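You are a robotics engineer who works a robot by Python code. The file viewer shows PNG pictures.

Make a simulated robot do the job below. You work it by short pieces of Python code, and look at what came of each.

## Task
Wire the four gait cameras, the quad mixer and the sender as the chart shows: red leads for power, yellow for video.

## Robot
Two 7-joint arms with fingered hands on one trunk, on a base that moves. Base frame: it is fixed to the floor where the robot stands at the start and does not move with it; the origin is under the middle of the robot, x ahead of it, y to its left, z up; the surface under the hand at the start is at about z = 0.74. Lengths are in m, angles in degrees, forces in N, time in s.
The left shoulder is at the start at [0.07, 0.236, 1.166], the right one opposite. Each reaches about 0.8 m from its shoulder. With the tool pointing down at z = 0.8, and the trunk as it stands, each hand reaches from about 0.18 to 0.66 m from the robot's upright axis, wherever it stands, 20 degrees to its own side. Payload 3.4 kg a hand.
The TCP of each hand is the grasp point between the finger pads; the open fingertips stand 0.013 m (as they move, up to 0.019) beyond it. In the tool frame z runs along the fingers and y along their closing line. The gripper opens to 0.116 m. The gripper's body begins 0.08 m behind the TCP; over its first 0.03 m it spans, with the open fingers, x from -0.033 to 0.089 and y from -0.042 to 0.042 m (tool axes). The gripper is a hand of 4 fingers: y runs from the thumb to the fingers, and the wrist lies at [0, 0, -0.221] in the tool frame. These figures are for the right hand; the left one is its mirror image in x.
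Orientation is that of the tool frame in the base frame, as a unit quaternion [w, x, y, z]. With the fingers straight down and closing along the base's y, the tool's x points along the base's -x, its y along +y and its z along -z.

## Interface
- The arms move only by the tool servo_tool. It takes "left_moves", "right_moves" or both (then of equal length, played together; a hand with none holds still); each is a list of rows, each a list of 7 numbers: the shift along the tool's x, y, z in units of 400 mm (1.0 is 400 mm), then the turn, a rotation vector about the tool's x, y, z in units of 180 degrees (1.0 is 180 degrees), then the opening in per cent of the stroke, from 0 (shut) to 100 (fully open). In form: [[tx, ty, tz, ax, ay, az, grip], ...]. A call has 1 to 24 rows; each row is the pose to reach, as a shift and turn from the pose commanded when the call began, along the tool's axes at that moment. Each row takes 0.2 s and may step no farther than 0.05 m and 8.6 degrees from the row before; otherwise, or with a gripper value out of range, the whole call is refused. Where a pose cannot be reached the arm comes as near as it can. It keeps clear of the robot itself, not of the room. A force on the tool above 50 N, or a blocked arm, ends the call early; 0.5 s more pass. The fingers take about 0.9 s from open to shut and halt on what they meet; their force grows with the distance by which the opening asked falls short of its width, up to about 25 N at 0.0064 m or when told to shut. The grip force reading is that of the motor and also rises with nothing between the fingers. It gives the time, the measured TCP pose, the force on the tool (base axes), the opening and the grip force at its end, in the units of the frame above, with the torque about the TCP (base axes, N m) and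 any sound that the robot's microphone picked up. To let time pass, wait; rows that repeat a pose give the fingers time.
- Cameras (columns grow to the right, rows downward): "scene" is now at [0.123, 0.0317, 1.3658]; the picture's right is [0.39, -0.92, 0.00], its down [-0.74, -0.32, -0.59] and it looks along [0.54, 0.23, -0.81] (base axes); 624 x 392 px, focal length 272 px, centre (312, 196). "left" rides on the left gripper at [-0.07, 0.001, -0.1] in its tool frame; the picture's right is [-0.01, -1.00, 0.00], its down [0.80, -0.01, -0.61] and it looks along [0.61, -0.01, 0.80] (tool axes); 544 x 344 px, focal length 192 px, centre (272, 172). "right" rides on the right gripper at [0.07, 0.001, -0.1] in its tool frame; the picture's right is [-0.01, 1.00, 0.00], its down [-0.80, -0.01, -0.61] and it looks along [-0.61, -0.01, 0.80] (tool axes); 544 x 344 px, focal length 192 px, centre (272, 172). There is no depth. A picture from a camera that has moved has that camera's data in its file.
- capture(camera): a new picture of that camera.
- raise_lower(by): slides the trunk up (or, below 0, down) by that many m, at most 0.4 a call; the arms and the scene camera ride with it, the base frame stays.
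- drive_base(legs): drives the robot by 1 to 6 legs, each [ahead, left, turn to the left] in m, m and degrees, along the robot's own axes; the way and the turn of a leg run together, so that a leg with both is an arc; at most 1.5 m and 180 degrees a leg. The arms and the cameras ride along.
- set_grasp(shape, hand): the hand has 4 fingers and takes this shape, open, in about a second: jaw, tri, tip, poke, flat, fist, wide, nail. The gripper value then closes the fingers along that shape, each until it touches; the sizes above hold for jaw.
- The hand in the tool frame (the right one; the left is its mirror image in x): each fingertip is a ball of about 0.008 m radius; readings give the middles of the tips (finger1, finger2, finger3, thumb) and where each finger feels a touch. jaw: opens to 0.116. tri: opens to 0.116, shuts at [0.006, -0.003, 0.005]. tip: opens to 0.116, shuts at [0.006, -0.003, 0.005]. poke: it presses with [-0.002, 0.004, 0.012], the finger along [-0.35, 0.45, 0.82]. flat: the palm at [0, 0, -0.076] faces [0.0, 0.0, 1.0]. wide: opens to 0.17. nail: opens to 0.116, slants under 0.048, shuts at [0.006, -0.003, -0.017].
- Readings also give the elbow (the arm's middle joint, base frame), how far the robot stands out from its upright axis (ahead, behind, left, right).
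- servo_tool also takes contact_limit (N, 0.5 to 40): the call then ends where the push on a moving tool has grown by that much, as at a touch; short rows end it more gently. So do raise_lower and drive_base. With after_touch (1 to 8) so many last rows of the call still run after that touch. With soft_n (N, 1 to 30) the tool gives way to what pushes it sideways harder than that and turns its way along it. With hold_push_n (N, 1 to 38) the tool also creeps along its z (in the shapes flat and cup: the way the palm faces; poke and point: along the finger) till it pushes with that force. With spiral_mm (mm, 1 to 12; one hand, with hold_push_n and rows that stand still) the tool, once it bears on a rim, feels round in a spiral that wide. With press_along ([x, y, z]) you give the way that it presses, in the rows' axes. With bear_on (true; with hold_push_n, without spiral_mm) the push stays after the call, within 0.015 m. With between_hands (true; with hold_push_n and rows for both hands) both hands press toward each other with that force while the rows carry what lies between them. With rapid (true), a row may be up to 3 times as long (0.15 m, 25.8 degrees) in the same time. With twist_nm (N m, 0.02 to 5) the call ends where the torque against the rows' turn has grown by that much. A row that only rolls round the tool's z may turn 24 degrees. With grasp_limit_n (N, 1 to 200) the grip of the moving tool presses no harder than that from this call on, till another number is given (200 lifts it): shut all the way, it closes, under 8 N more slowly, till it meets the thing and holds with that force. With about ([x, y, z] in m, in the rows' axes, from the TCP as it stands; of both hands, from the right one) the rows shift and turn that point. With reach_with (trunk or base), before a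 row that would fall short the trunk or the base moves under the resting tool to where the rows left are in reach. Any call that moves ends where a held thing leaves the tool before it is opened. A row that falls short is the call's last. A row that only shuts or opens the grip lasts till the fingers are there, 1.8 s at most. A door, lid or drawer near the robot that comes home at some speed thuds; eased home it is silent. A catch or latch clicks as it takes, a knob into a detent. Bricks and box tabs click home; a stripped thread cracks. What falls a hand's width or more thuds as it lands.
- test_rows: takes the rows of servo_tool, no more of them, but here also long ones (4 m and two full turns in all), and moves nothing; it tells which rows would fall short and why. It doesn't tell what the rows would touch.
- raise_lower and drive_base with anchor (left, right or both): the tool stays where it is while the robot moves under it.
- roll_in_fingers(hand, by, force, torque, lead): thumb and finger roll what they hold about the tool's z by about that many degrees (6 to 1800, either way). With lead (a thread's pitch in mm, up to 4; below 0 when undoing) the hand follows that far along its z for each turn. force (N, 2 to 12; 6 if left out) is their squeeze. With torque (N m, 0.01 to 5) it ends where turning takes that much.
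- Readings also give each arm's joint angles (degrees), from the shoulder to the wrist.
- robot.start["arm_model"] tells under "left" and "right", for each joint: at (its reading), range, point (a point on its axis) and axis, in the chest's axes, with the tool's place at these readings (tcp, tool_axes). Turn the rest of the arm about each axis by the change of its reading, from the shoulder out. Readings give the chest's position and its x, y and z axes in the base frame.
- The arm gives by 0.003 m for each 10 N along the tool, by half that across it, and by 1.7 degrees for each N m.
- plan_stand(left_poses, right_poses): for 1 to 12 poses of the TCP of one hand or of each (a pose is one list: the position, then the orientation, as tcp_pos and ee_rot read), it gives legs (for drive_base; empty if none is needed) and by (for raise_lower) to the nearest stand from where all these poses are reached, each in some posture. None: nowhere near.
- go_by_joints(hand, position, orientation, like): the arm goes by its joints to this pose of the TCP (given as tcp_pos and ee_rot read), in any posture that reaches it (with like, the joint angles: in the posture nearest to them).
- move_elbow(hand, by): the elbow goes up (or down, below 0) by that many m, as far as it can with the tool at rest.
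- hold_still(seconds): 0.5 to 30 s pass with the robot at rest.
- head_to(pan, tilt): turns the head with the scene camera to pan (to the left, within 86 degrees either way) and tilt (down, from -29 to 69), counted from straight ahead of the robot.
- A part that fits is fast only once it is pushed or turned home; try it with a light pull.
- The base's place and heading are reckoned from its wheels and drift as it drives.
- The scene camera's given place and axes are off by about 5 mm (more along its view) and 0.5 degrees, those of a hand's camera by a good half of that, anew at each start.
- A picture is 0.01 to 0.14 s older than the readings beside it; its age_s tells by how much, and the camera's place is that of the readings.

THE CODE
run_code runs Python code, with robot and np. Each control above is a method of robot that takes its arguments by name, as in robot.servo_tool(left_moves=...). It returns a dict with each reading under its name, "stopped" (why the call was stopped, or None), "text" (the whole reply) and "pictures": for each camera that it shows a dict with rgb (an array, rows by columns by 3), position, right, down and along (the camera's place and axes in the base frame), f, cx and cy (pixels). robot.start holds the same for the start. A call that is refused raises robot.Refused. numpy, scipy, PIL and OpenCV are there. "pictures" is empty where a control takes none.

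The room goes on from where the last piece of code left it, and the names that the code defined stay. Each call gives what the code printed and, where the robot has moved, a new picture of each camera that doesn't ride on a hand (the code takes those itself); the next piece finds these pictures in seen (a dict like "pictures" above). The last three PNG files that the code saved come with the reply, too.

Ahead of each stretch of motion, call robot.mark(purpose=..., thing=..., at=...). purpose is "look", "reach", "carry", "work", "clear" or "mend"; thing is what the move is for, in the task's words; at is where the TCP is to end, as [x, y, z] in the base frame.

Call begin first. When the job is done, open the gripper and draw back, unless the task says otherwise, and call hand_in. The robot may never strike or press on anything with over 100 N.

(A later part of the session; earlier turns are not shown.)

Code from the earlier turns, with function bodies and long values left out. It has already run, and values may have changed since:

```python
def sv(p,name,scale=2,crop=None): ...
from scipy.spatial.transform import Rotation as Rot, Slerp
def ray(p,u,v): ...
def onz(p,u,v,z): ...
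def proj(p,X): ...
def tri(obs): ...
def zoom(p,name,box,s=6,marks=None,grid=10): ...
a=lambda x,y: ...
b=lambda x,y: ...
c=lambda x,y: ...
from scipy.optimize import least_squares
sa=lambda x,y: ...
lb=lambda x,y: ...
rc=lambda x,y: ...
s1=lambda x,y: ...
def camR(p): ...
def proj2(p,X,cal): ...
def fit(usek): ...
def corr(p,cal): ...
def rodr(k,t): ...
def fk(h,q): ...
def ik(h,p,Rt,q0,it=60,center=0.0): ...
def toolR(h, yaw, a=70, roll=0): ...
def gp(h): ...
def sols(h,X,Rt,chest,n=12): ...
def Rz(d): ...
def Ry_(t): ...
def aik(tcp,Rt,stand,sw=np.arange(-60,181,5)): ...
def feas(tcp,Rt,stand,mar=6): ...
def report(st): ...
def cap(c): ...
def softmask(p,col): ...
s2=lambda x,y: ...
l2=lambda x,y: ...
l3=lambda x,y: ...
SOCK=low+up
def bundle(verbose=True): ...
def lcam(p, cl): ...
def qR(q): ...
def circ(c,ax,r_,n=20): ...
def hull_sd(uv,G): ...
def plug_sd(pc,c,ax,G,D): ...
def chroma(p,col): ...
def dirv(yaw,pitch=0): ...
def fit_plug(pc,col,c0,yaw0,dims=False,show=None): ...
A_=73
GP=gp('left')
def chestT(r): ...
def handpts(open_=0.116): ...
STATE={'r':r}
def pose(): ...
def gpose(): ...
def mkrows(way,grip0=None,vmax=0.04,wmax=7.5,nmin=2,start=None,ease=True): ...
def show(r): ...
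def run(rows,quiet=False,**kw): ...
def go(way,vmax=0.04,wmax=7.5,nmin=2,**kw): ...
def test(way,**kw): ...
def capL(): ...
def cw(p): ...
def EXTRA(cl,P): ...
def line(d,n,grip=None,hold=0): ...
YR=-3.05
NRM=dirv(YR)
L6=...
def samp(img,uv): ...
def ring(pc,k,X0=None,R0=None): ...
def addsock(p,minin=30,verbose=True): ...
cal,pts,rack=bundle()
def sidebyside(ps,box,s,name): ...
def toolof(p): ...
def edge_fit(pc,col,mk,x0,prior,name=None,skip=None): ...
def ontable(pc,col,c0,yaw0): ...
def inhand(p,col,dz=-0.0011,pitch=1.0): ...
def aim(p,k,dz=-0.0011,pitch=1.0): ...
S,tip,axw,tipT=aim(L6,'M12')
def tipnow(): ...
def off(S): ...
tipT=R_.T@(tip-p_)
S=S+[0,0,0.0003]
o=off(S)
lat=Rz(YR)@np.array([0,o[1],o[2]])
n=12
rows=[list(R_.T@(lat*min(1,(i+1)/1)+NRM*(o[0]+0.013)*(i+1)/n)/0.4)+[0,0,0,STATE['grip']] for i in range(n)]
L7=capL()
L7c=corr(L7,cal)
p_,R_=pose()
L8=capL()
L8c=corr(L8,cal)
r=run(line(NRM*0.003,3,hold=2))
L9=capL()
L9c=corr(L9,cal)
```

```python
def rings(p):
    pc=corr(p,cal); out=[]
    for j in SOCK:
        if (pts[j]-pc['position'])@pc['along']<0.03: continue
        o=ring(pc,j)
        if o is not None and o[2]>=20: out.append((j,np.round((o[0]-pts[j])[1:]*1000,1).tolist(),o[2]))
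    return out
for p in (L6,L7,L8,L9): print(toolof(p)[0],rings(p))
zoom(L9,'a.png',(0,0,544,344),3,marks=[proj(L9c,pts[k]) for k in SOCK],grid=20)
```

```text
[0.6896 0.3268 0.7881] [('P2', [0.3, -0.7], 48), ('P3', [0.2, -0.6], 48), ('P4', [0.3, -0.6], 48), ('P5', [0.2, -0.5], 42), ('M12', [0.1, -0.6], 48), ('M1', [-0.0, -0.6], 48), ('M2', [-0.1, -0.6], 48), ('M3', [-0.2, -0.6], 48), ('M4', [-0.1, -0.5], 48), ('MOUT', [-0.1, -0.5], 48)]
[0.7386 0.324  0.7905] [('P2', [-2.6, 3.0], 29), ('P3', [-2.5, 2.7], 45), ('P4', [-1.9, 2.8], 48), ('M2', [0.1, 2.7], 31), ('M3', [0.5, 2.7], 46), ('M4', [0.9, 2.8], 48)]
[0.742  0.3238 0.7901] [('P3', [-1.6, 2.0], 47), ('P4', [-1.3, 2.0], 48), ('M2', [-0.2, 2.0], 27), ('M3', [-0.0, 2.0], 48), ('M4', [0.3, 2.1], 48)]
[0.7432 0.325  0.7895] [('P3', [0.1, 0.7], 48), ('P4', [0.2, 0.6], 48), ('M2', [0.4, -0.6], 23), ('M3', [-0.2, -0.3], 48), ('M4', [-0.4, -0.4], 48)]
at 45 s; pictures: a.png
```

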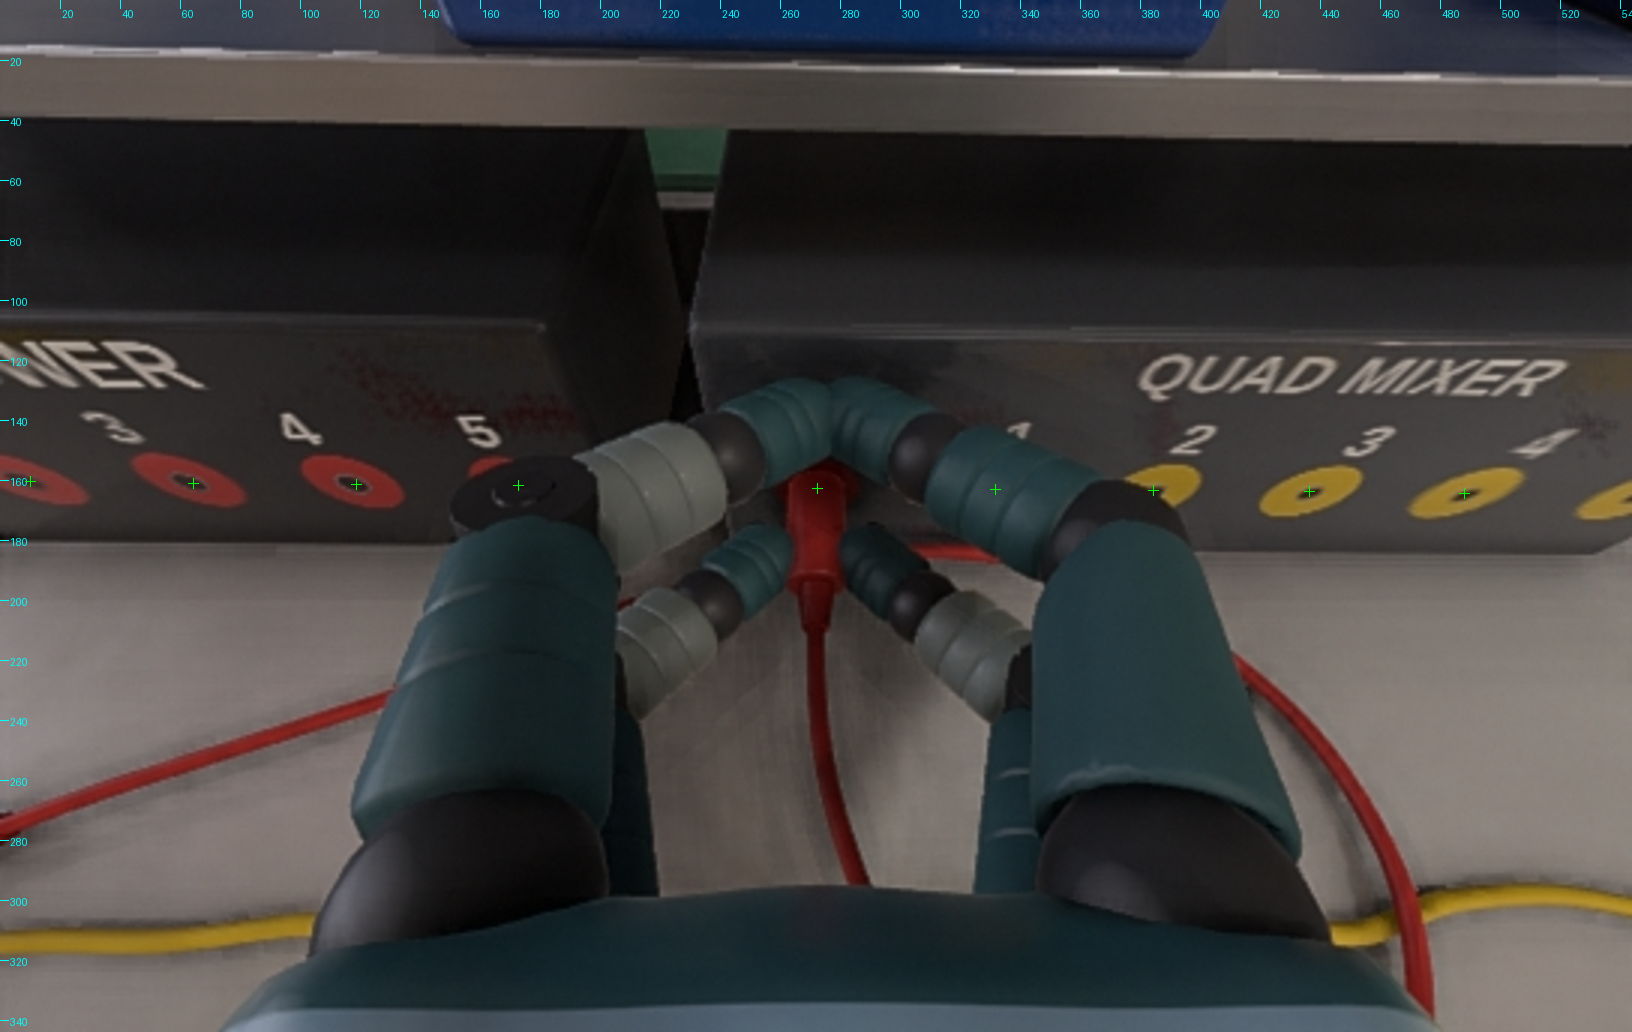

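```python
# regular rack: 40/45 mm pitches, 30 mm above the table
ey=dirv(YR+90)
sl=np.array([pts[k]@ey for k in SOCK]); print(np.round((sl-sl[5])*1000,1))
def pnp(p,minin=26,verbose=True,sp=0.001,sr=0.003):
    pc=corr(p,cal); ob=[]
    for j in SOCK:
        if (pts[j]-pc['position'])@pc['along']<0.03: continue
        o=ring(pc,j)
        if o is not None and o[2]>=minin: ob.append((j,proj(pc,o[0])))
    def mod(x):
        d=dict(pc); Re=Rot.from_rotvec(x[3:]).as_matrix(); d['position']=pc['position']+x[:3]
        for n in ('right','down','along'): d[n]=Re@pc[n]
        return d
    def res(x):
        d=mod(x); return np.r_[np.ravel([(proj(d,pts[j])-uv)/0.12 for j,uv in ob]),x[:3]/sp,x[3:]/sr]
    s=least_squares(res,np.zeros(6),x_scale=0.001,loss='soft_l1',f_scale=2); d=mod(s.x)
    tp,tR=toolof(p); Re=Rot.from_rotvec(s.x[3:]).as_matrix()
    tp2=d['position']+Re@(tp-pc['position']); tR2=Re@tR
    if verbose: print('pnp',[j for j,_ in ob],'dpos',s.x[:3]*1000,'drot',np.degrees(s.x[3:]),'rms px %.2f'%(np.sqrt(np.mean(s.fun[:-6]**2))*0.12 if ob else 0))
    return tp2,tR2,d
c6,ax6,_,_=inhand(L6,'r'); tip6=c6+ax6*(0.013+0.0095)
for p in (L6,L7,L8,L9):
    tp,tR,d=pnp(p,20); print('   tip->socket',Rz(YR).T@(pts['M12']-tp-tR@tip6)*1000)
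```

```text
[ 236.5  196.1  155.8  115.6   75.3    0.   -45.1  -85.3 -125.4 -165.5 -210.7 -336.5  182.2  137.3   21.6  -22.8 -139.3 -183.3 -298.9 -343.4]
pnp ['P2', 'P3', 'P4', 'P5', 'M12', 'M1', 'M2', 'M3', 'M4', 'MOUT'] dpos [ 0.1121 -0.0851  0.3469] drot [ 0.0113 -0.0329 -0.0038] rms px 0.03
   tip->socket [42.8252  0.4448  0.6982]
pnp ['P2', 'P3', 'P4', 'M2', 'M3', 'M4'] dpos [-0.6762  1.0706 -1.4701] drot [-0.0532  0.1062 -0.0256] rms px 0.14
   tip->socket [-4.9603 -0.3885  0.5291]
pnp ['P3', 'P4', 'M2', 'M3', 'M4'] dpos [-0.3335  0.6606 -1.2297] drot [0.0154 0.0709 0.0039] rms px 0.04
   tip->socket [-8.7523 -0.1399  0.818 ]
pnp ['P3', 'P4', 'M2', 'M3', 'M4'] dpos [ 0.0747 -0.9395 -0.2736] drot [0.0049 0.0049 0.1726] rms px 0.17
   tip->socket [-10.3976  -0.0608   0.4375]
at 45 s; pictures: none, as the robot has not moved
```

```python
r=run(line(NRM*0.0025,2,hold=2))
L10=capL(); tp,tR,d=pnp(L10,20); print('   tip->socket',Rz(YR).T@(pts['M12']-tp-tR@tip6)*1000,r['left_moment'])
sidebyside([L8,L9,L10],(252,145,292,220),13,'b.png')
```

```text
stop None | G [0.7437 0.3242 0.7722] yaw -3.1 a 72.2 F [-16.6, 1.5, 0.1] [-16.9, 0.62, 0.04] open 0.0139 gf 24.8 q [-12.4, 8.8, 32.6, 101.0, 19.5, -22.9, 84.3] elb [0.2293, 0.3309, 0.8612] t 47.9
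    left_touch [None, [0.0184, 0.0078, 0.0032], [0.0187, -0.0071, 0.0025], None]
pnp ['P3', 'P4', 'M12', 'M3', 'M4'] dpos [-0.5261  0.2988 -0.7406] drot [0.0298 0.0623 0.0865] rms px 0.49
   tip->socket [-11.0162  -0.1495   0.2227] [-0.02, 0.31, 0.04]
at 49 s; pictures: scene, b.png
```

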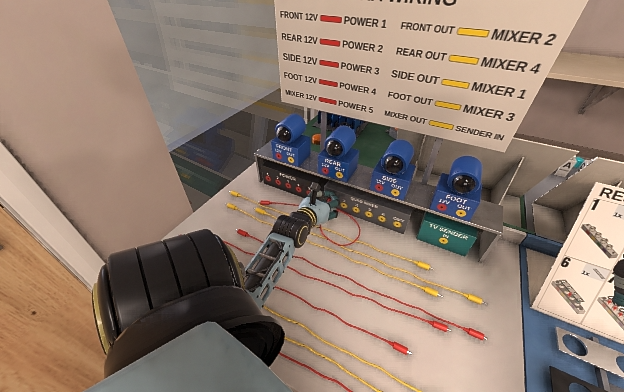

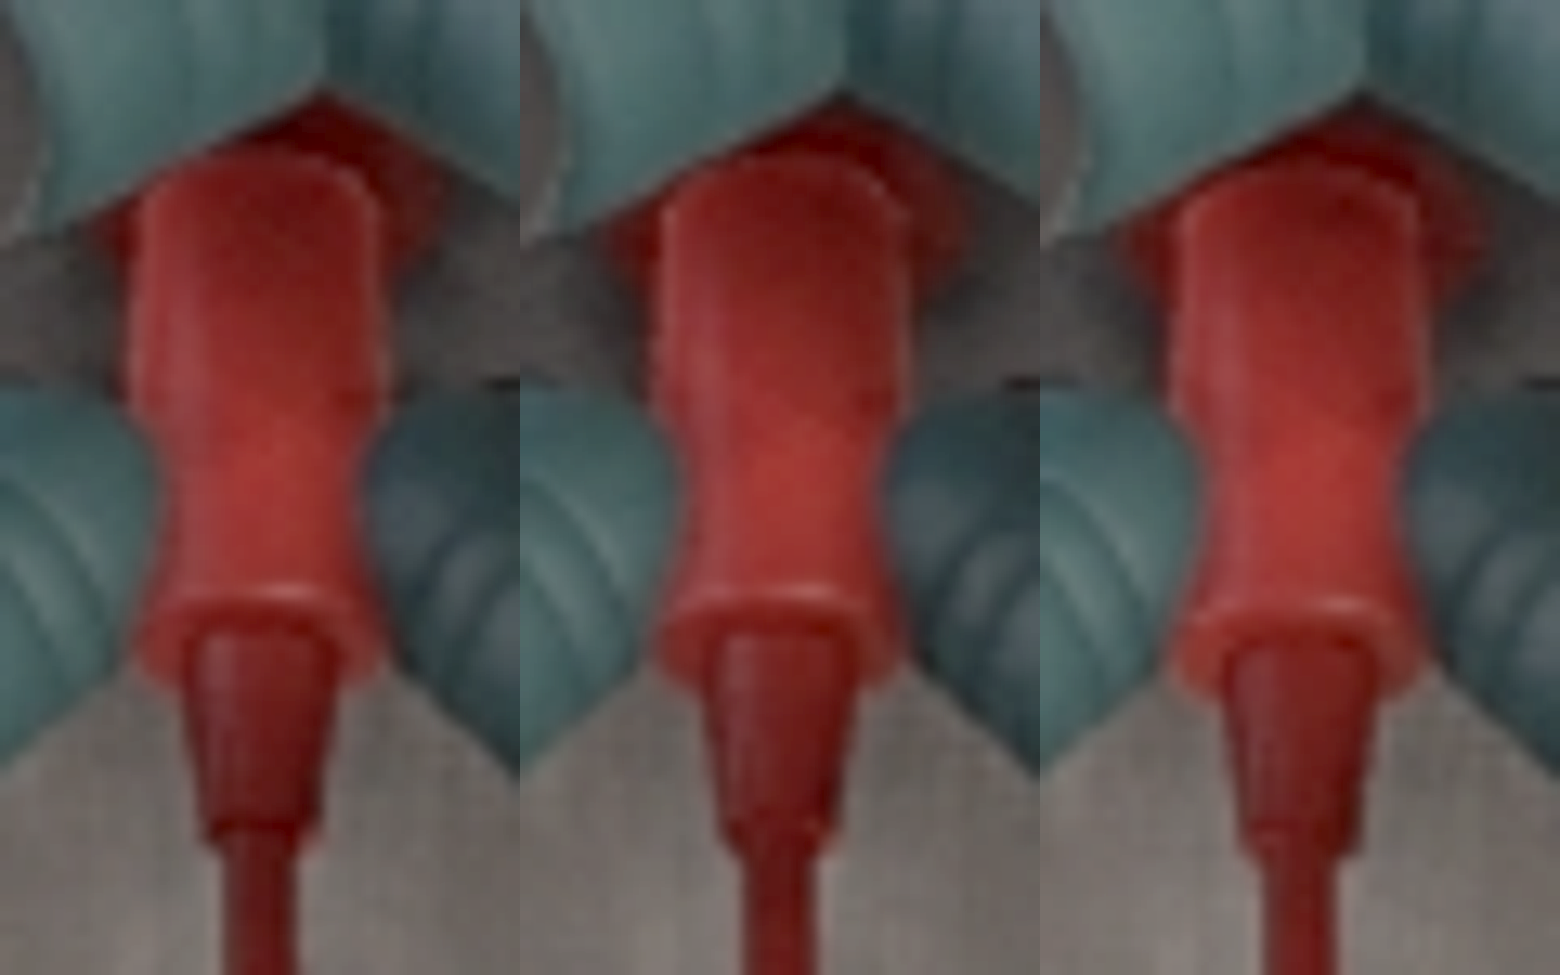

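```python
r=run(line(-NRM*0.0068,2,hold=3))
L11=capL(); tp,tR,d=pnp(L11,27); print('   tip->socket',Rz(YR).T@(pts['M12']-tp-tR@tip6)*1000,r['left_moment'])
sidebyside([L8,L10,L11],(252,145,292,220),13,'b.png')
```

```text
stop None | G [0.7421 0.3225 0.7708] yaw -3.0 a 72.7 F [-2.9, 0.8, -0.2] [-3.89, 0.78, 0.41] open 0.0139 gf 24.9 q [-13.1, 8.6, 32.6, 101.6, 19.8, -22.0, 84.2] elb [0.2249, 0.3322, 0.8607] t 51.6
    left_touch [None, [0.019, 0.0076, 0.0026], [0.0194, -0.0062, 0.0028], None]
pnp ['P3', 'P4', 'M3', 'M4'] dpos [ 0.7535  0.0817 -0.8091] drot [-0.0914 -0.002   0.0647] rms px 0.04
   tip->socket [-10.0285  -0.3395   0.0824] [-0.03, 0.05, 0.02]
at 52 s; pictures: scene, b.png
```

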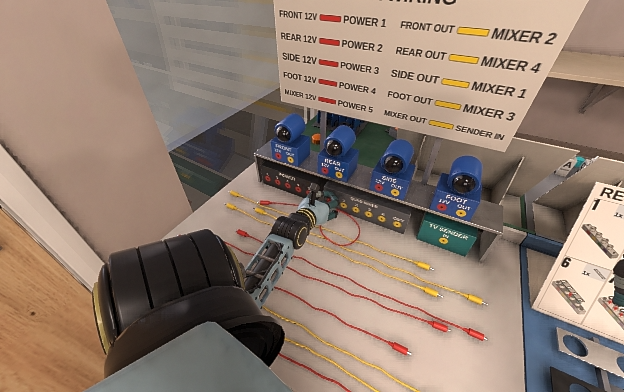

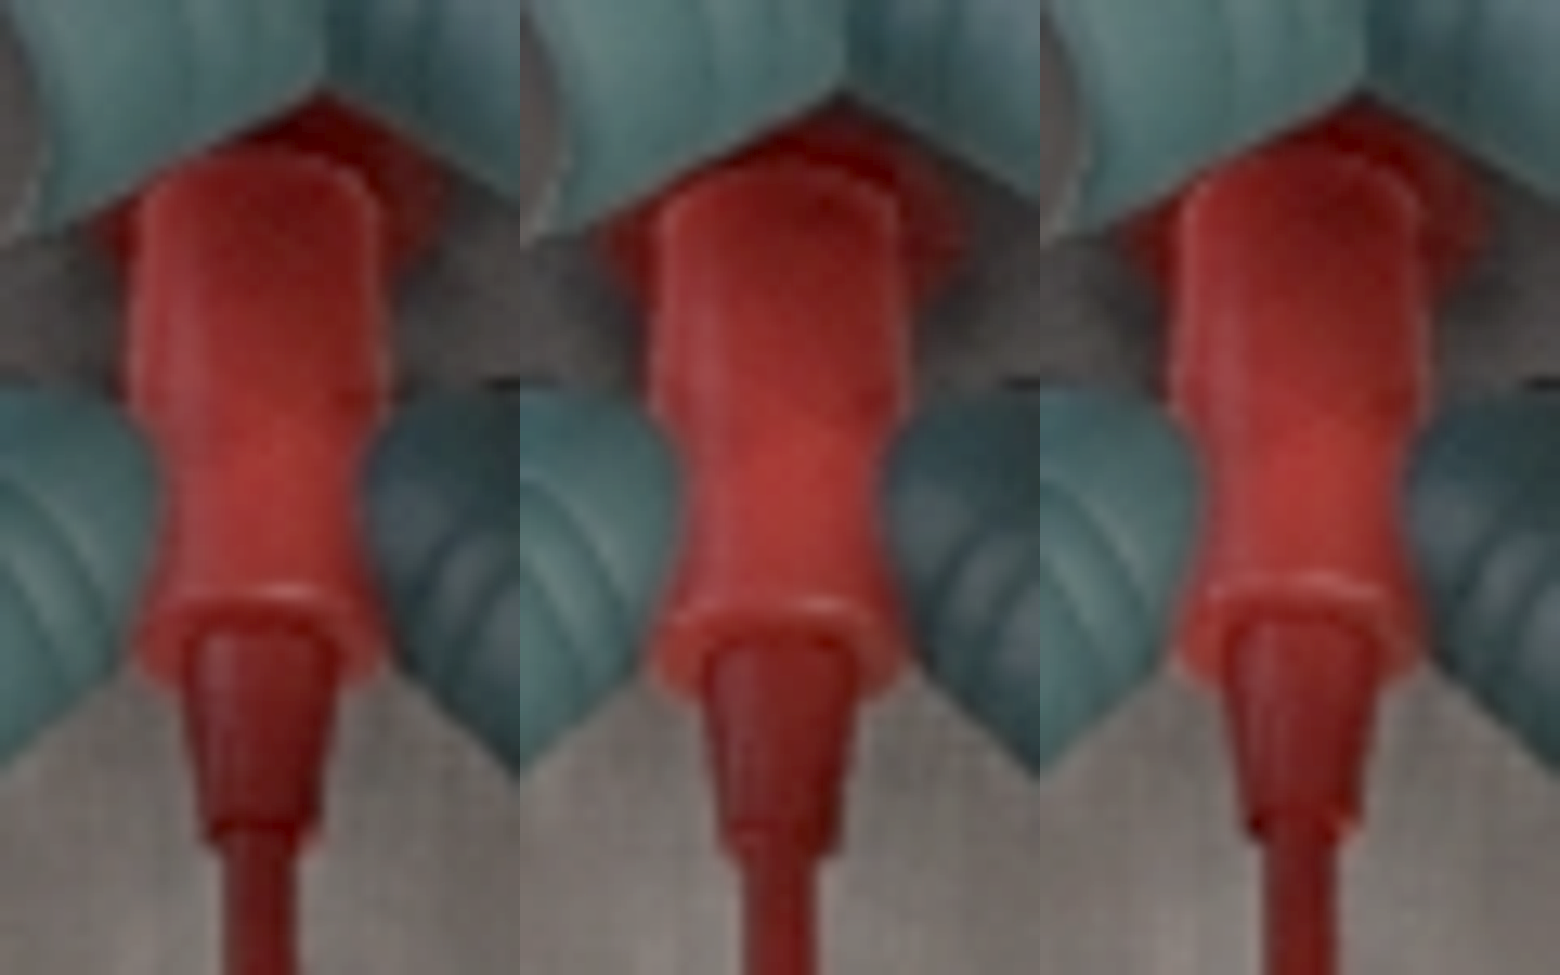

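```python
r=run(line(-NRM*0.0031,1,hold=3))
L12=capL(); tp,tR,d=pnp(L12,27); print('   tip->socket',Rz(YR).T@(pts['M12']-tp-tR@tip6)*1000,r['left_moment'])
sidebyside([L10,L11,L12],(252,145,292,220),13,'b.png')
S3=cap('scene'); S3c=corr(S3,cal); zoom(S3,'a.png',(200,160,420,300),7)
```

```text
stop None | G [0.7408 0.3239 0.7719] yaw -2.9 a 73.1 F [3.1, 1.0, 0.7] [2.86, 0.52, 0.56] open 0.014 gf 24.8 q [-13.5, 8.4, 32.6, 101.9, 19.9, -21.6, 84.1] elb [0.2233, 0.3319, 0.8601] t 55.1
    left_touch [None, [0.0193, 0.0075, 0.0033], [0.0189, -0.0071, 0.0032], None]
pnp ['P3', 'P4', 'M3', 'M4'] dpos [-0.4471  1.0332 -0.3696] drot [0.0014 0.0461 0.1654] rms px 0.05
   tip->socket [-9.4238 -0.0742 -0.0865] [0.0, -0.05, 0.01]
at 57 s; pictures: scene, b.png, a.png
```

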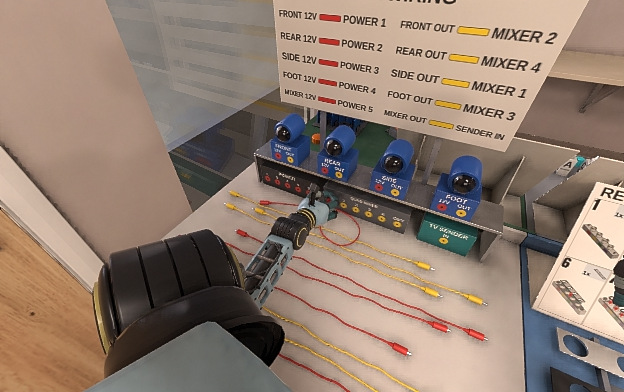

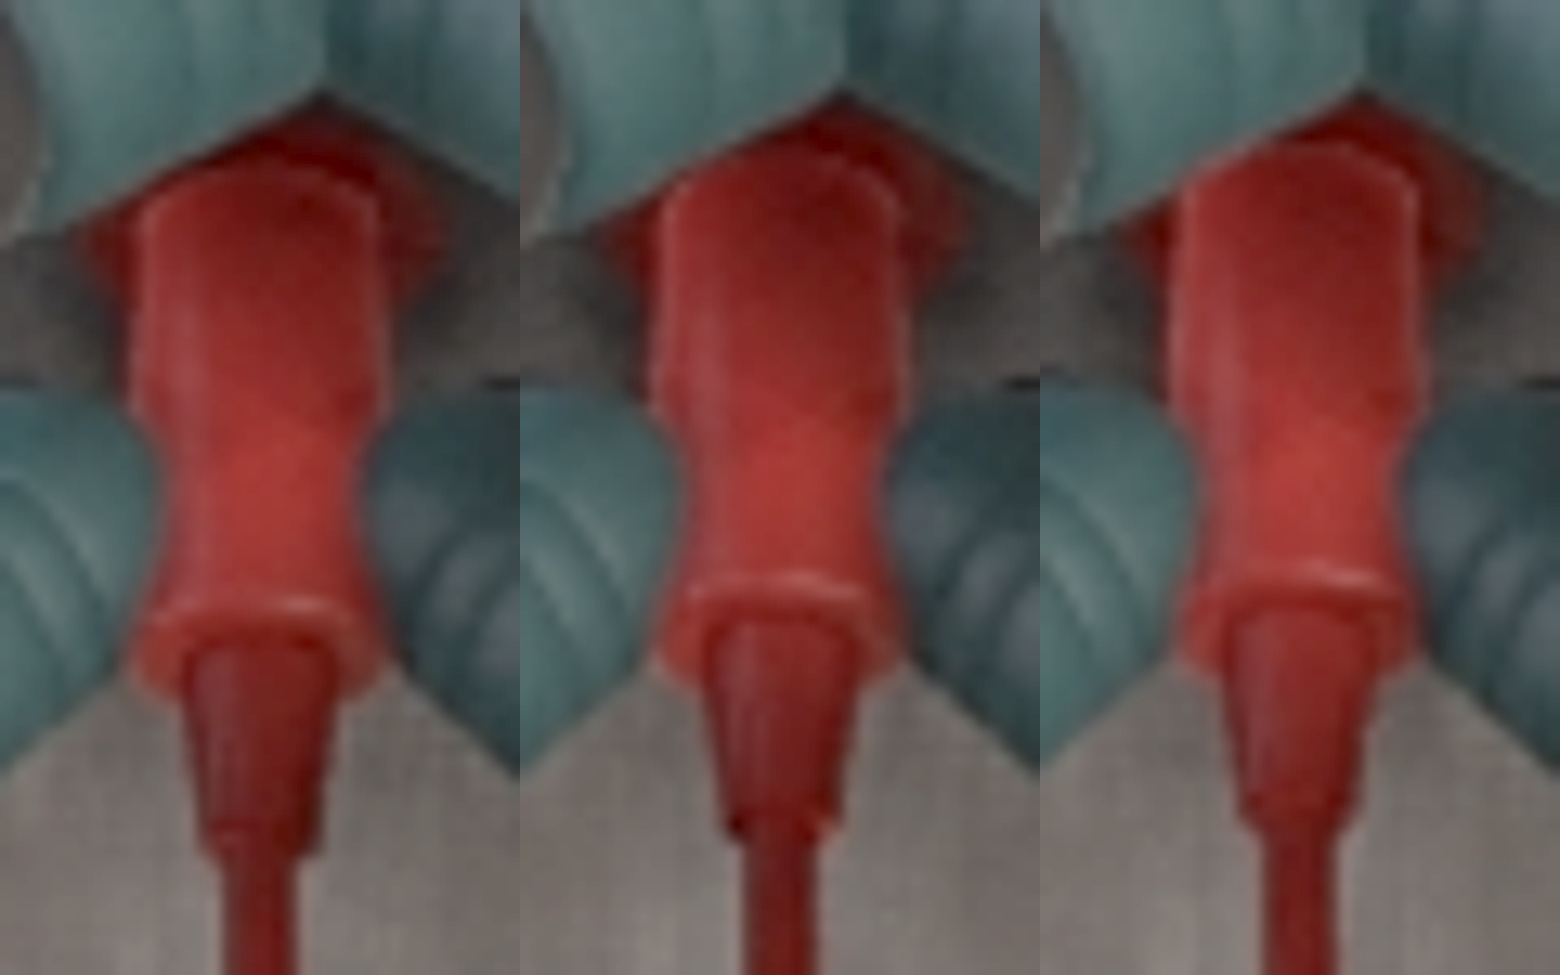

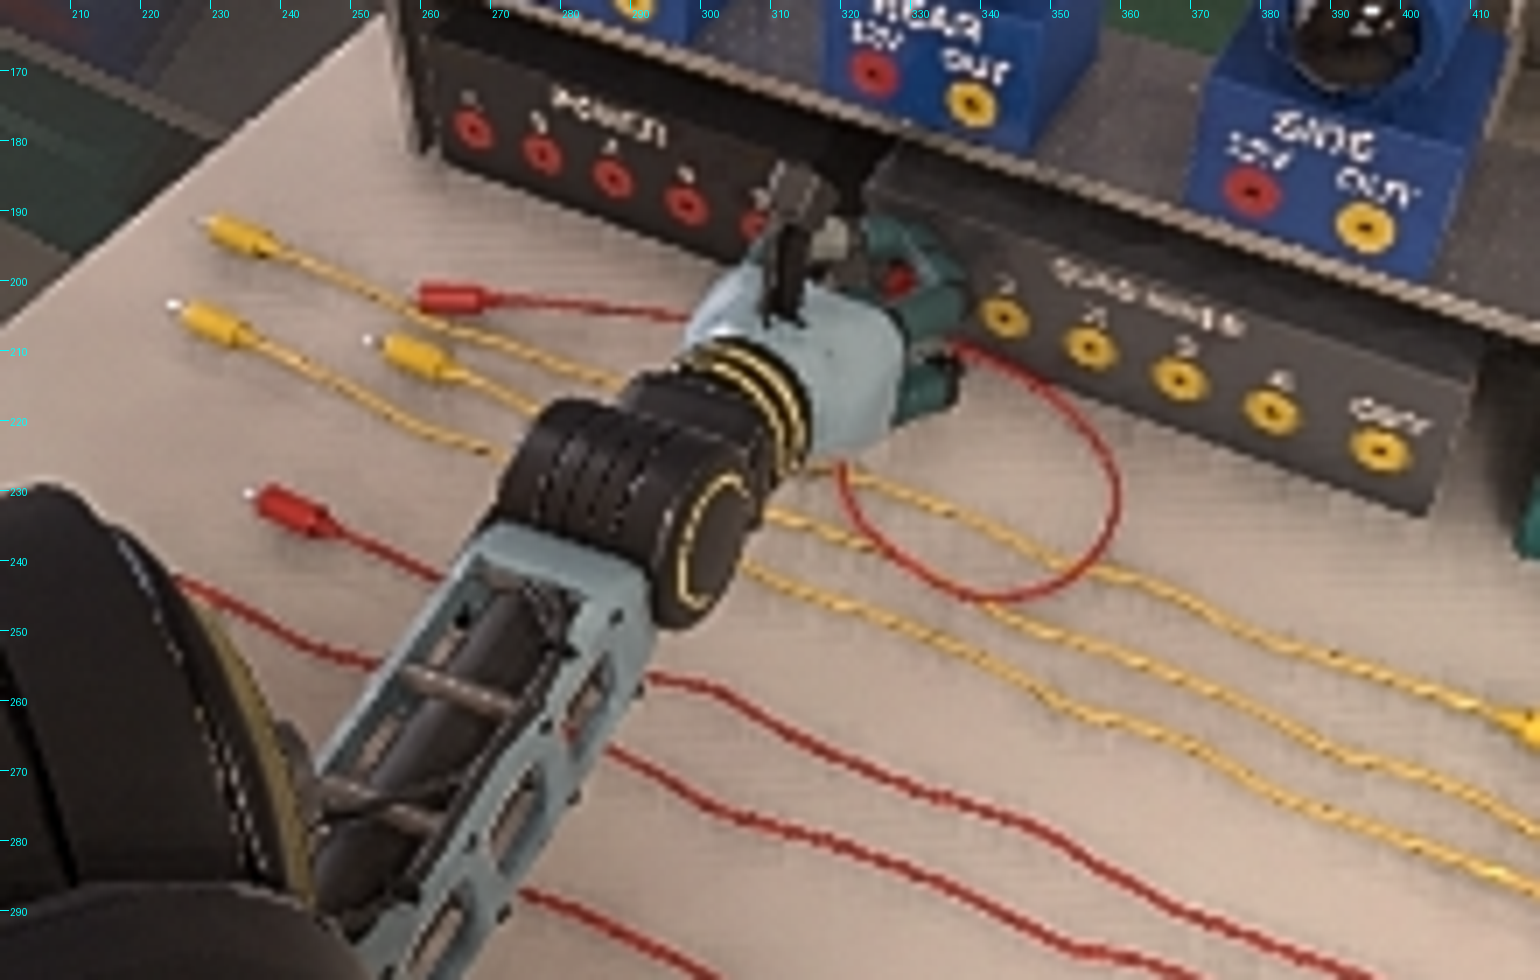

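```python
DONE={'M12':'0R'}
c0L,y0L,e=fit_plug(S3c,'r',onz(S3c,200+449/7,160+297/7,0.745),105); print(c0L,y0L,e)
print(ontable(corr(L6,cal),'r',c0L,y0L) if False else fit_plug(corr(L6,cal),'r',c0L,y0L))
X,R=gpose(); OP=0.024
def retreat(k,back=0.045,upz=0.035):
    X,R=gpose(); return [(X-NRM*0.012+[0,0,0.006],R,OP),(X-NRM*back+[0,0,upz],R,OP)]
pre=np.r_[c0L[:2]-dirv(y0L)[:2]*0.006+[-0.004,0],0.795]
way=retreat('M12')+[([0.685,0.44,0.825],toolR('left',45,A_),OP),(pre,toolR('left',90,A_),0.028)]
rows=test(way)
ST=(0.0521,0.0974,-30.45,1.1267)
Rg=toolR('left',90,A_); o=aik(pre-Rg@GP,Rg,ST,np.array([-20,0,20,40])); print(np.round(o[0]),o[1])
```

```text
[0.687 0.519 0.745] 113.82485340668369 0.14958836924824198
(array([0.6874, 0.5173, 0.745 ]), np.float64(113.1161411476891), np.float64(0.07586257463160277))
15 left hand would fall short: row 15 (row 15: joint 7 at its end (1 is at the shoulder); short by 0.004 m and 2.0 degrees; another posture of the arm reaches the last pose; with reach_with the robot looks for a place from which the rows are in reach)
left fingertips at the last pose, as now bent (base frame): [[0.681, 0.52, 0.832], [0.673, 0.512, 0.795], [0.695, 0.512, 0.795], [0.691, 0.521, 0.832]]
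[[[  31.    7.   47.   63.  -90.  -76.  176.]
  [  31.    7.   47.   63.   90.   76.   -4.]]

 [[  24.   16.   32.   63.  -73.  -86.  177.]
  [  24.   16.   32.   63.  107.   86.   -3.]]

 [[  19.   26.   17.   63.  -55.  -95. -178.]
  [  19.   26.   17.   63.  125.   95.    2.]]

 [[  17.   37.    1.   63.  -37. -102. -171.]
  [  17.   37.    1.   63.  143.  102.    9.]]] [[0.3899 0.2353 0.9065]
 [0.3828 0.278  0.8998]
 [0.3829 0.3214 0.9065]
 [0.3902 0.36   0.9258]]
at 59 s; pictures: scene
```

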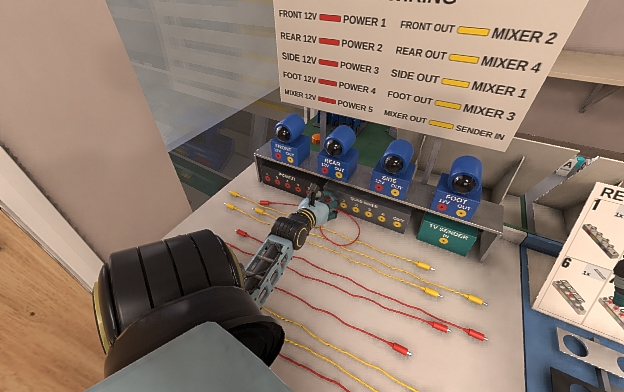

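```python
robot.mark(purpose='clear',thing='red lead',at=list(gpose()[0]-NRM*0.06+[0,0,0.06]))
p_,R_=pose()
def release(d1,d2,n=4):
    p_,R_=pose(); g=OP/0.00116; f=lambda d:list(R_.T@np.array(d)/0.4)+[0,0,0,g]
    rows=[f(NRM*0.001),f(NRM*0.001)]
    return rows+[f(d1)]+[f(d1+(d2-d1)*(i+1)/n) for i in range(n)]
r=run(release(-NRM*0.007+[0,0,0.004],-NRM*0.065+[0,0,0.05],3))
L13=capL(); tp,tR,d=pnp(L13)
zoom(L13,'a.png',(0,0,544,344),3,grid=20)
def jpath(qg,n=8,op=0.024):
    r=STATE['r']; c0,Rc=chestT(r); q0=np.array(r['left_joint angles'])
    for s in np.linspace(0,1,n+1):
        x,R,A,Pn=fk('left',np.radians(q0+(qg-q0)*s)); x=c0+Rc@x; R=Rc@R; H=x+handpts(op)@R.T
        gap=((pts['M12']-H)@NRM).min(); w=c0+Rc@Pn[5]
        print(round(s,2),x+R@GP,'gap to face %.3f minz %.3f'%(gap,H[:,2].min()),'wrist',w,'elbow',c0+Rc@Pn[3])
pre=np.array([0.675,0.505,0.80]); Rg=toolR('left',86,A_)
qg=aik(pre-Rg@GP,Rg,ST,np.array([15]))[0][0,1]; print(qg); jpath(qg)
```

```text
stop None | G [0.6722 0.3277 0.8219] yaw -3.0 a 72.9 F [0.0, 0.4, -0.6]  open 0.0232 gf 0.0 q [-25.2, 1.6, 36.4, 122.6, 21.0, -29.2, 85.2] elb [0.1621, 0.3349, 0.8696] t 61.9
pnp ['P1', 'P2', 'P3', 'P4', 'M12', 'M3', 'M4', 'MOUT', 'FRONT12', 'FRONTOUT', 'REAR12', 'REAROUT', 'SIDE12', 'SIDEOUT'] dpos [-1.2976  0.0131 -0.3673] drot [-0.0739  0.0212 -0.0998] rms px 0.62
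[ 13.8123  20.4498  21.8917  73.5741 119.9974  91.9058  -4.0083]
0.0 [0.6714 0.3269 0.8239] gap to face 0.070 minz 0.814 wrist [0.4606 0.3385 0.9077] elbow [0.158  0.3344 0.8703]
0.12 [0.7107 0.3077 0.8686] gap to face 0.040 minz 0.841 wrist [0.4865 0.3315 0.896 ] elbow [0.1832 0.3317 0.8641]
0.25 [0.7382 0.316  0.912 ] gap to face 0.014 minz 0.857 wrist [0.5125 0.3239 0.8868] elbow [0.2088 0.3287 0.8603]
0.38 [0.7549 0.3483 0.9417] gap to face -0.006 minz 0.868 wrist [0.5385 0.3164 0.8803] elbow [0.2344 0.3256 0.859 ]
0.5 [0.7612 0.3955 0.9492] gap to face -0.015 minz 0.870 wrist [0.5641 0.3093 0.8763] elbow [0.2599 0.3225 0.8602]
0.62 [0.7568 0.4455 0.9322] gap to face -0.013 minz 0.862 wrist [0.5893 0.3031 0.8748] elbow [0.285  0.3194 0.8638]
0.75 [0.7406 0.4858 0.8947] gap to face -0.001 minz 0.845 wrist [0.6137 0.2982 0.8756] elbow [0.3095 0.3166 0.8698]
0.88 [0.7126 0.507  0.8463] gap to face 0.012 minz 0.822 wrist [0.6373 0.2951 0.8788] elbow [0.333  0.3142 0.878 ]
1.0 [0.6745 0.5044 0.7997] gap to face 0.038 minz 0.790 wrist [0.6598 0.2939 0.884 ] elbow [0.3555 0.3122 0.8884]
at 62 s; pictures: scene, a.png
```

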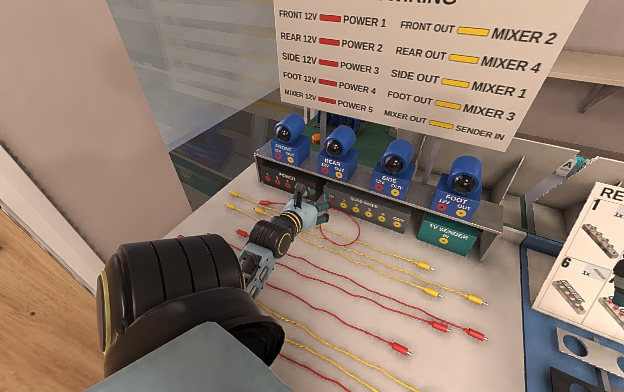

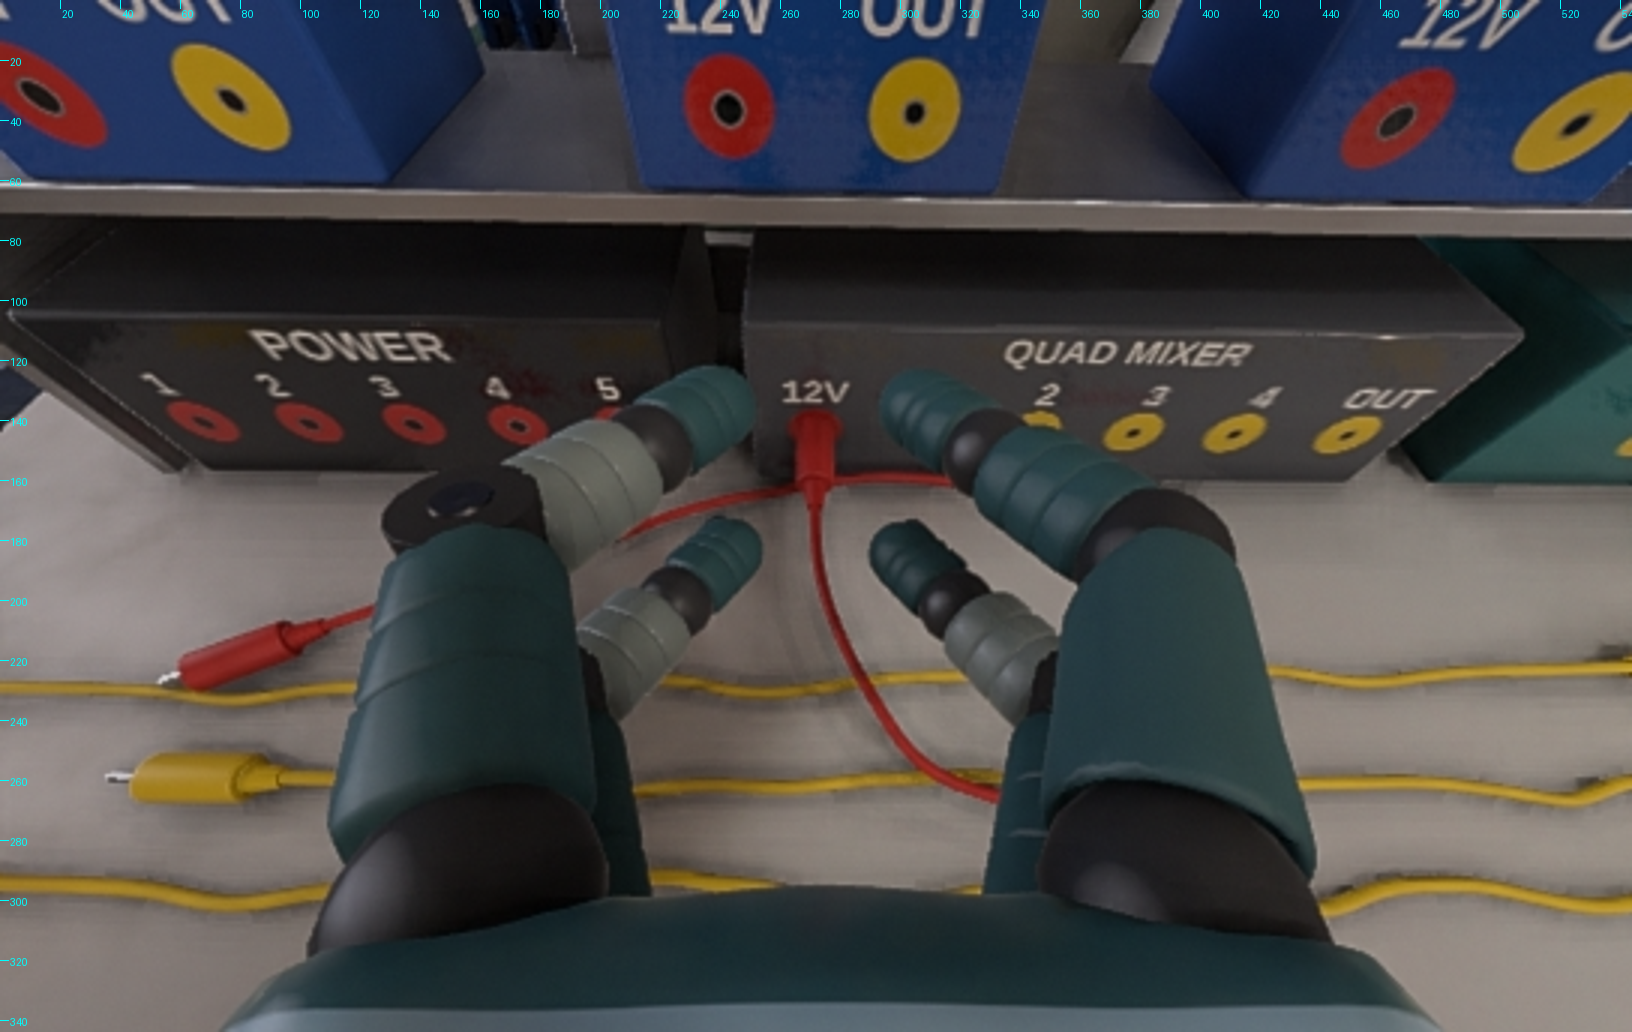

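```python
def ok(way,**kw):
    rows=mkrows(way,**kw)
    if len(rows)>24: return None,'too long'
    t=robot.test_rows(left_moves=rows)['text']; return (rows if t.startswith('every row') else None),t.split('\n')[0]
X,R=gpose(); pre=np.array([0.684,0.512,0.79]); Rg=toolR('left',92,A_)
for am,ym,zz in [(85,0,0.83),(90,0,0.83),(95,0,0.84),(95,10,0.84),(100,0,0.85),(100,10,0.85),(105,5,0.86),(90,-10,0.83)]:
    way=[([0.67,0.335+ym*0.004,zz],toolR('left',ym,am),OP),([0.665,0.46,zz],toolR('left',45,(am+A_)/2+5),OP),(pre,Rg,0.027)]
    rows,t=ok(way); print(am,ym,zz,rows and len(rows),t[:130])
print(fit_plug(d,'r',c0L,y0L))
for uv in [(200,700),(250,700),(300,695),(340,688),(150,692)]: print(onz(d,uv[0]/3,uv[1]/3,0.7404))
```

```text
85 0 0.83 None left hand would fall short: row 15, 16 (row 15: joint 7 at its end (1 is at the shoulder); short by 0.006 m and 4.0 degrees; anoth
90 0 0.83 None left hand would fall short: row 15, 16 (row 15: joint 7 at its end (1 is at the shoulder); short by 0.007 m and 4.0 degrees; anoth
95 0 0.84 None left hand would fall short: row 5 (row 5: the arm would meet the robot's body; short by 0.004 m and 2.0 degrees; another posture o
95 10 0.84 None left hand would fall short: row 5 (row 5: the arm would meet the robot's body; short by 0.011 m and 5.0 degrees; another posture o
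100 0 0.85 None left hand would fall short: row 7 (row 7: the arm would meet the robot's body; short by 0.01 m and 3.0 degrees; another posture of
100 10 0.85 None left hand would fall short: row 6 (row 6: the arm would meet the robot's body; short by 0.014 m and 6.0 degrees; another posture o
105 5 0.86 None left hand would fall short: row 8 (row 8: the arm would meet the robot's body; short by 0.016 m and 5.0 degrees; another posture o
90 -10 0.83 None left hand would fall short: row 17, 18 (row 17: joint 7 at its end (1 is at the shoulder); short by 0.007 m and 4.0 degrees; anoth
(array([0.6869, 0.5199, 0.745 ]), np.float64(114.19882428530339), np.float64(0.1277966759048486))
[0.6743 0.5307 0.7404]
[0.6735 0.5144 0.7404]
[0.6745 0.4989 0.7404]
[0.6763 0.4867 0.7404]
[0.6778 0.5485 0.7404]
at 62 s; pictures: scene
```

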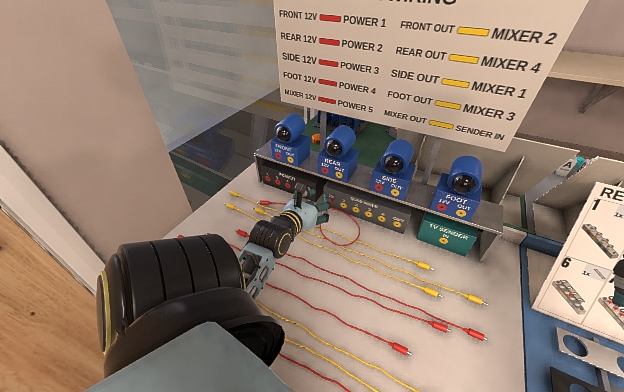

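```python
import itertools
good=[]
for am,y1,yw1,zz,y2 in itertools.product((95,103),(0.37,0.42),(0,12),(0.85,),(0.50,0.54)):
    way=[([0.68,y1,zz],toolR('left',yw1,am),OP),([0.67,y2,zz-0.01],toolR('left',45,(am+A_)/2+3),OP),(pre,Rg,0.027)]
    rows,t=ok(way); print(am,y1,yw1,zz,y2,rows and len(rows),t[26:130])
```

```text
95 0.37 0 0.85 0.5 None : row 16, 17 (row 16: joint 7 at its end (1 is at the shoulder); short by 0.006 m and 4.0 degrees; anoth
95 0.37 0 0.85 0.54 None : row 16, 17 (row 16: joint 7 at its end (1 is at the shoulder); short by 0.007 m and 4.0 degrees; anoth
95 0.37 12 0.85 0.5 None : row 5 (row 5: the arm would meet the robot's body; short by 0.02 m and 6.0 degrees; another posture of
95 0.37 12 0.85 0.54 None : row 5, 17, 18 (row 5: the arm would meet the robot's body; short by 0.008 m and 2.0 degrees; another p
95 0.42 0 0.85 0.5 17 
95 0.42 0 0.85 0.54 17 
95 0.42 12 0.85 0.5 None : row 15, 16 (row 15: joint 7 at its end (1 is at the shoulder); short by 0.006 m and 4.0 degrees; anoth
95 0.42 12 0.85 0.54 None : row 15, 16 (row 15: joint 7 at its end (1 is at the shoulder); short by 0.007 m and 4.0 degrees; anoth
103 0.37 0 0.85 0.5 None : row 9 (row 9: the arm would meet the robot's body; short by 0.012 m and 4.0 degrees; another posture o
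103 0.37 0 0.85 0.54 None : row 10, 17, 18 (row 10: the arm would meet the robot's body; short by 0.005 m and 2.0 degrees; another
103 0.37 12 0.85 0.5 None : row 7 (row 7: the arm would meet the robot's body; short by 0.012 m and 3.0 degrees; another posture o
103 0.37 12 0.85 0.54 None : row 10 (row 10: the arm would meet the robot's body; short by 0.03 m and 7.0 degrees; another posture 
103 0.42 0 0.85 0.5 18 
103 0.42 0 0.85 0.54 18 
103 0.42 12 0.85 0.5 None : row 8 (row 8: the arm would meet the robot's body; short by 0.018 m and 7.0 degrees; another posture o
103 0.42 12 0.85 0.54 None : row 9, 16, 17 (row 9: the arm would meet the robot's body; short by 0.006 m and 2.0 degrees; another p
at 62 s; pictures: scene
```

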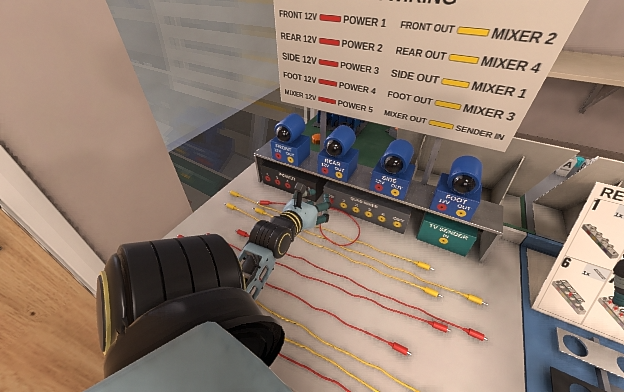

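```python
way=[([0.68,0.42,0.85],toolR('left',0,101),OP),([0.67,0.50,0.84],toolR('left',45,90),OP),(pre,Rg,0.027)]
rows,t=ok(way); print(t)
if rows:
    robot.mark(purpose='reach',thing='red lead, second plug',at=[0.689,0.515,0.765])
    r=run(rows)
    L14=capL(); L14c=corr(L14,cal)
    zoom(L14,'a.png',(0,0,544,344),3,marks=[proj(L14c,c0L),proj(L14c,gpose()[0])]+[proj(L14c,pts[k]) for k in SOCK],grid=20)
    print(ontable(L14c,'r',*fit_plug(L14c,'r',c0L,y0L)[:2]))
```

```text
every row is in reach
stop None | G [0.6864 0.5126 0.79  ] yaw 92.0 a 73.0 F [-0.4, -0.3, 0.0]  open 0.0261 gf 0.0 q [31.0, 9.1, 45.2, 60.5, 91.5, 79.0, -2.4] elb [0.3939, 0.2389, 0.908] t 66.5
(array([0.6873, 0.5221, 0.7448]), np.float64(112.90039242379925), {'n': 41, 'rms': 0.33, 'side': -0.3, 'nfront': 9, 'rel': -0.52})
at 67 s; pictures: scene, a.png
```

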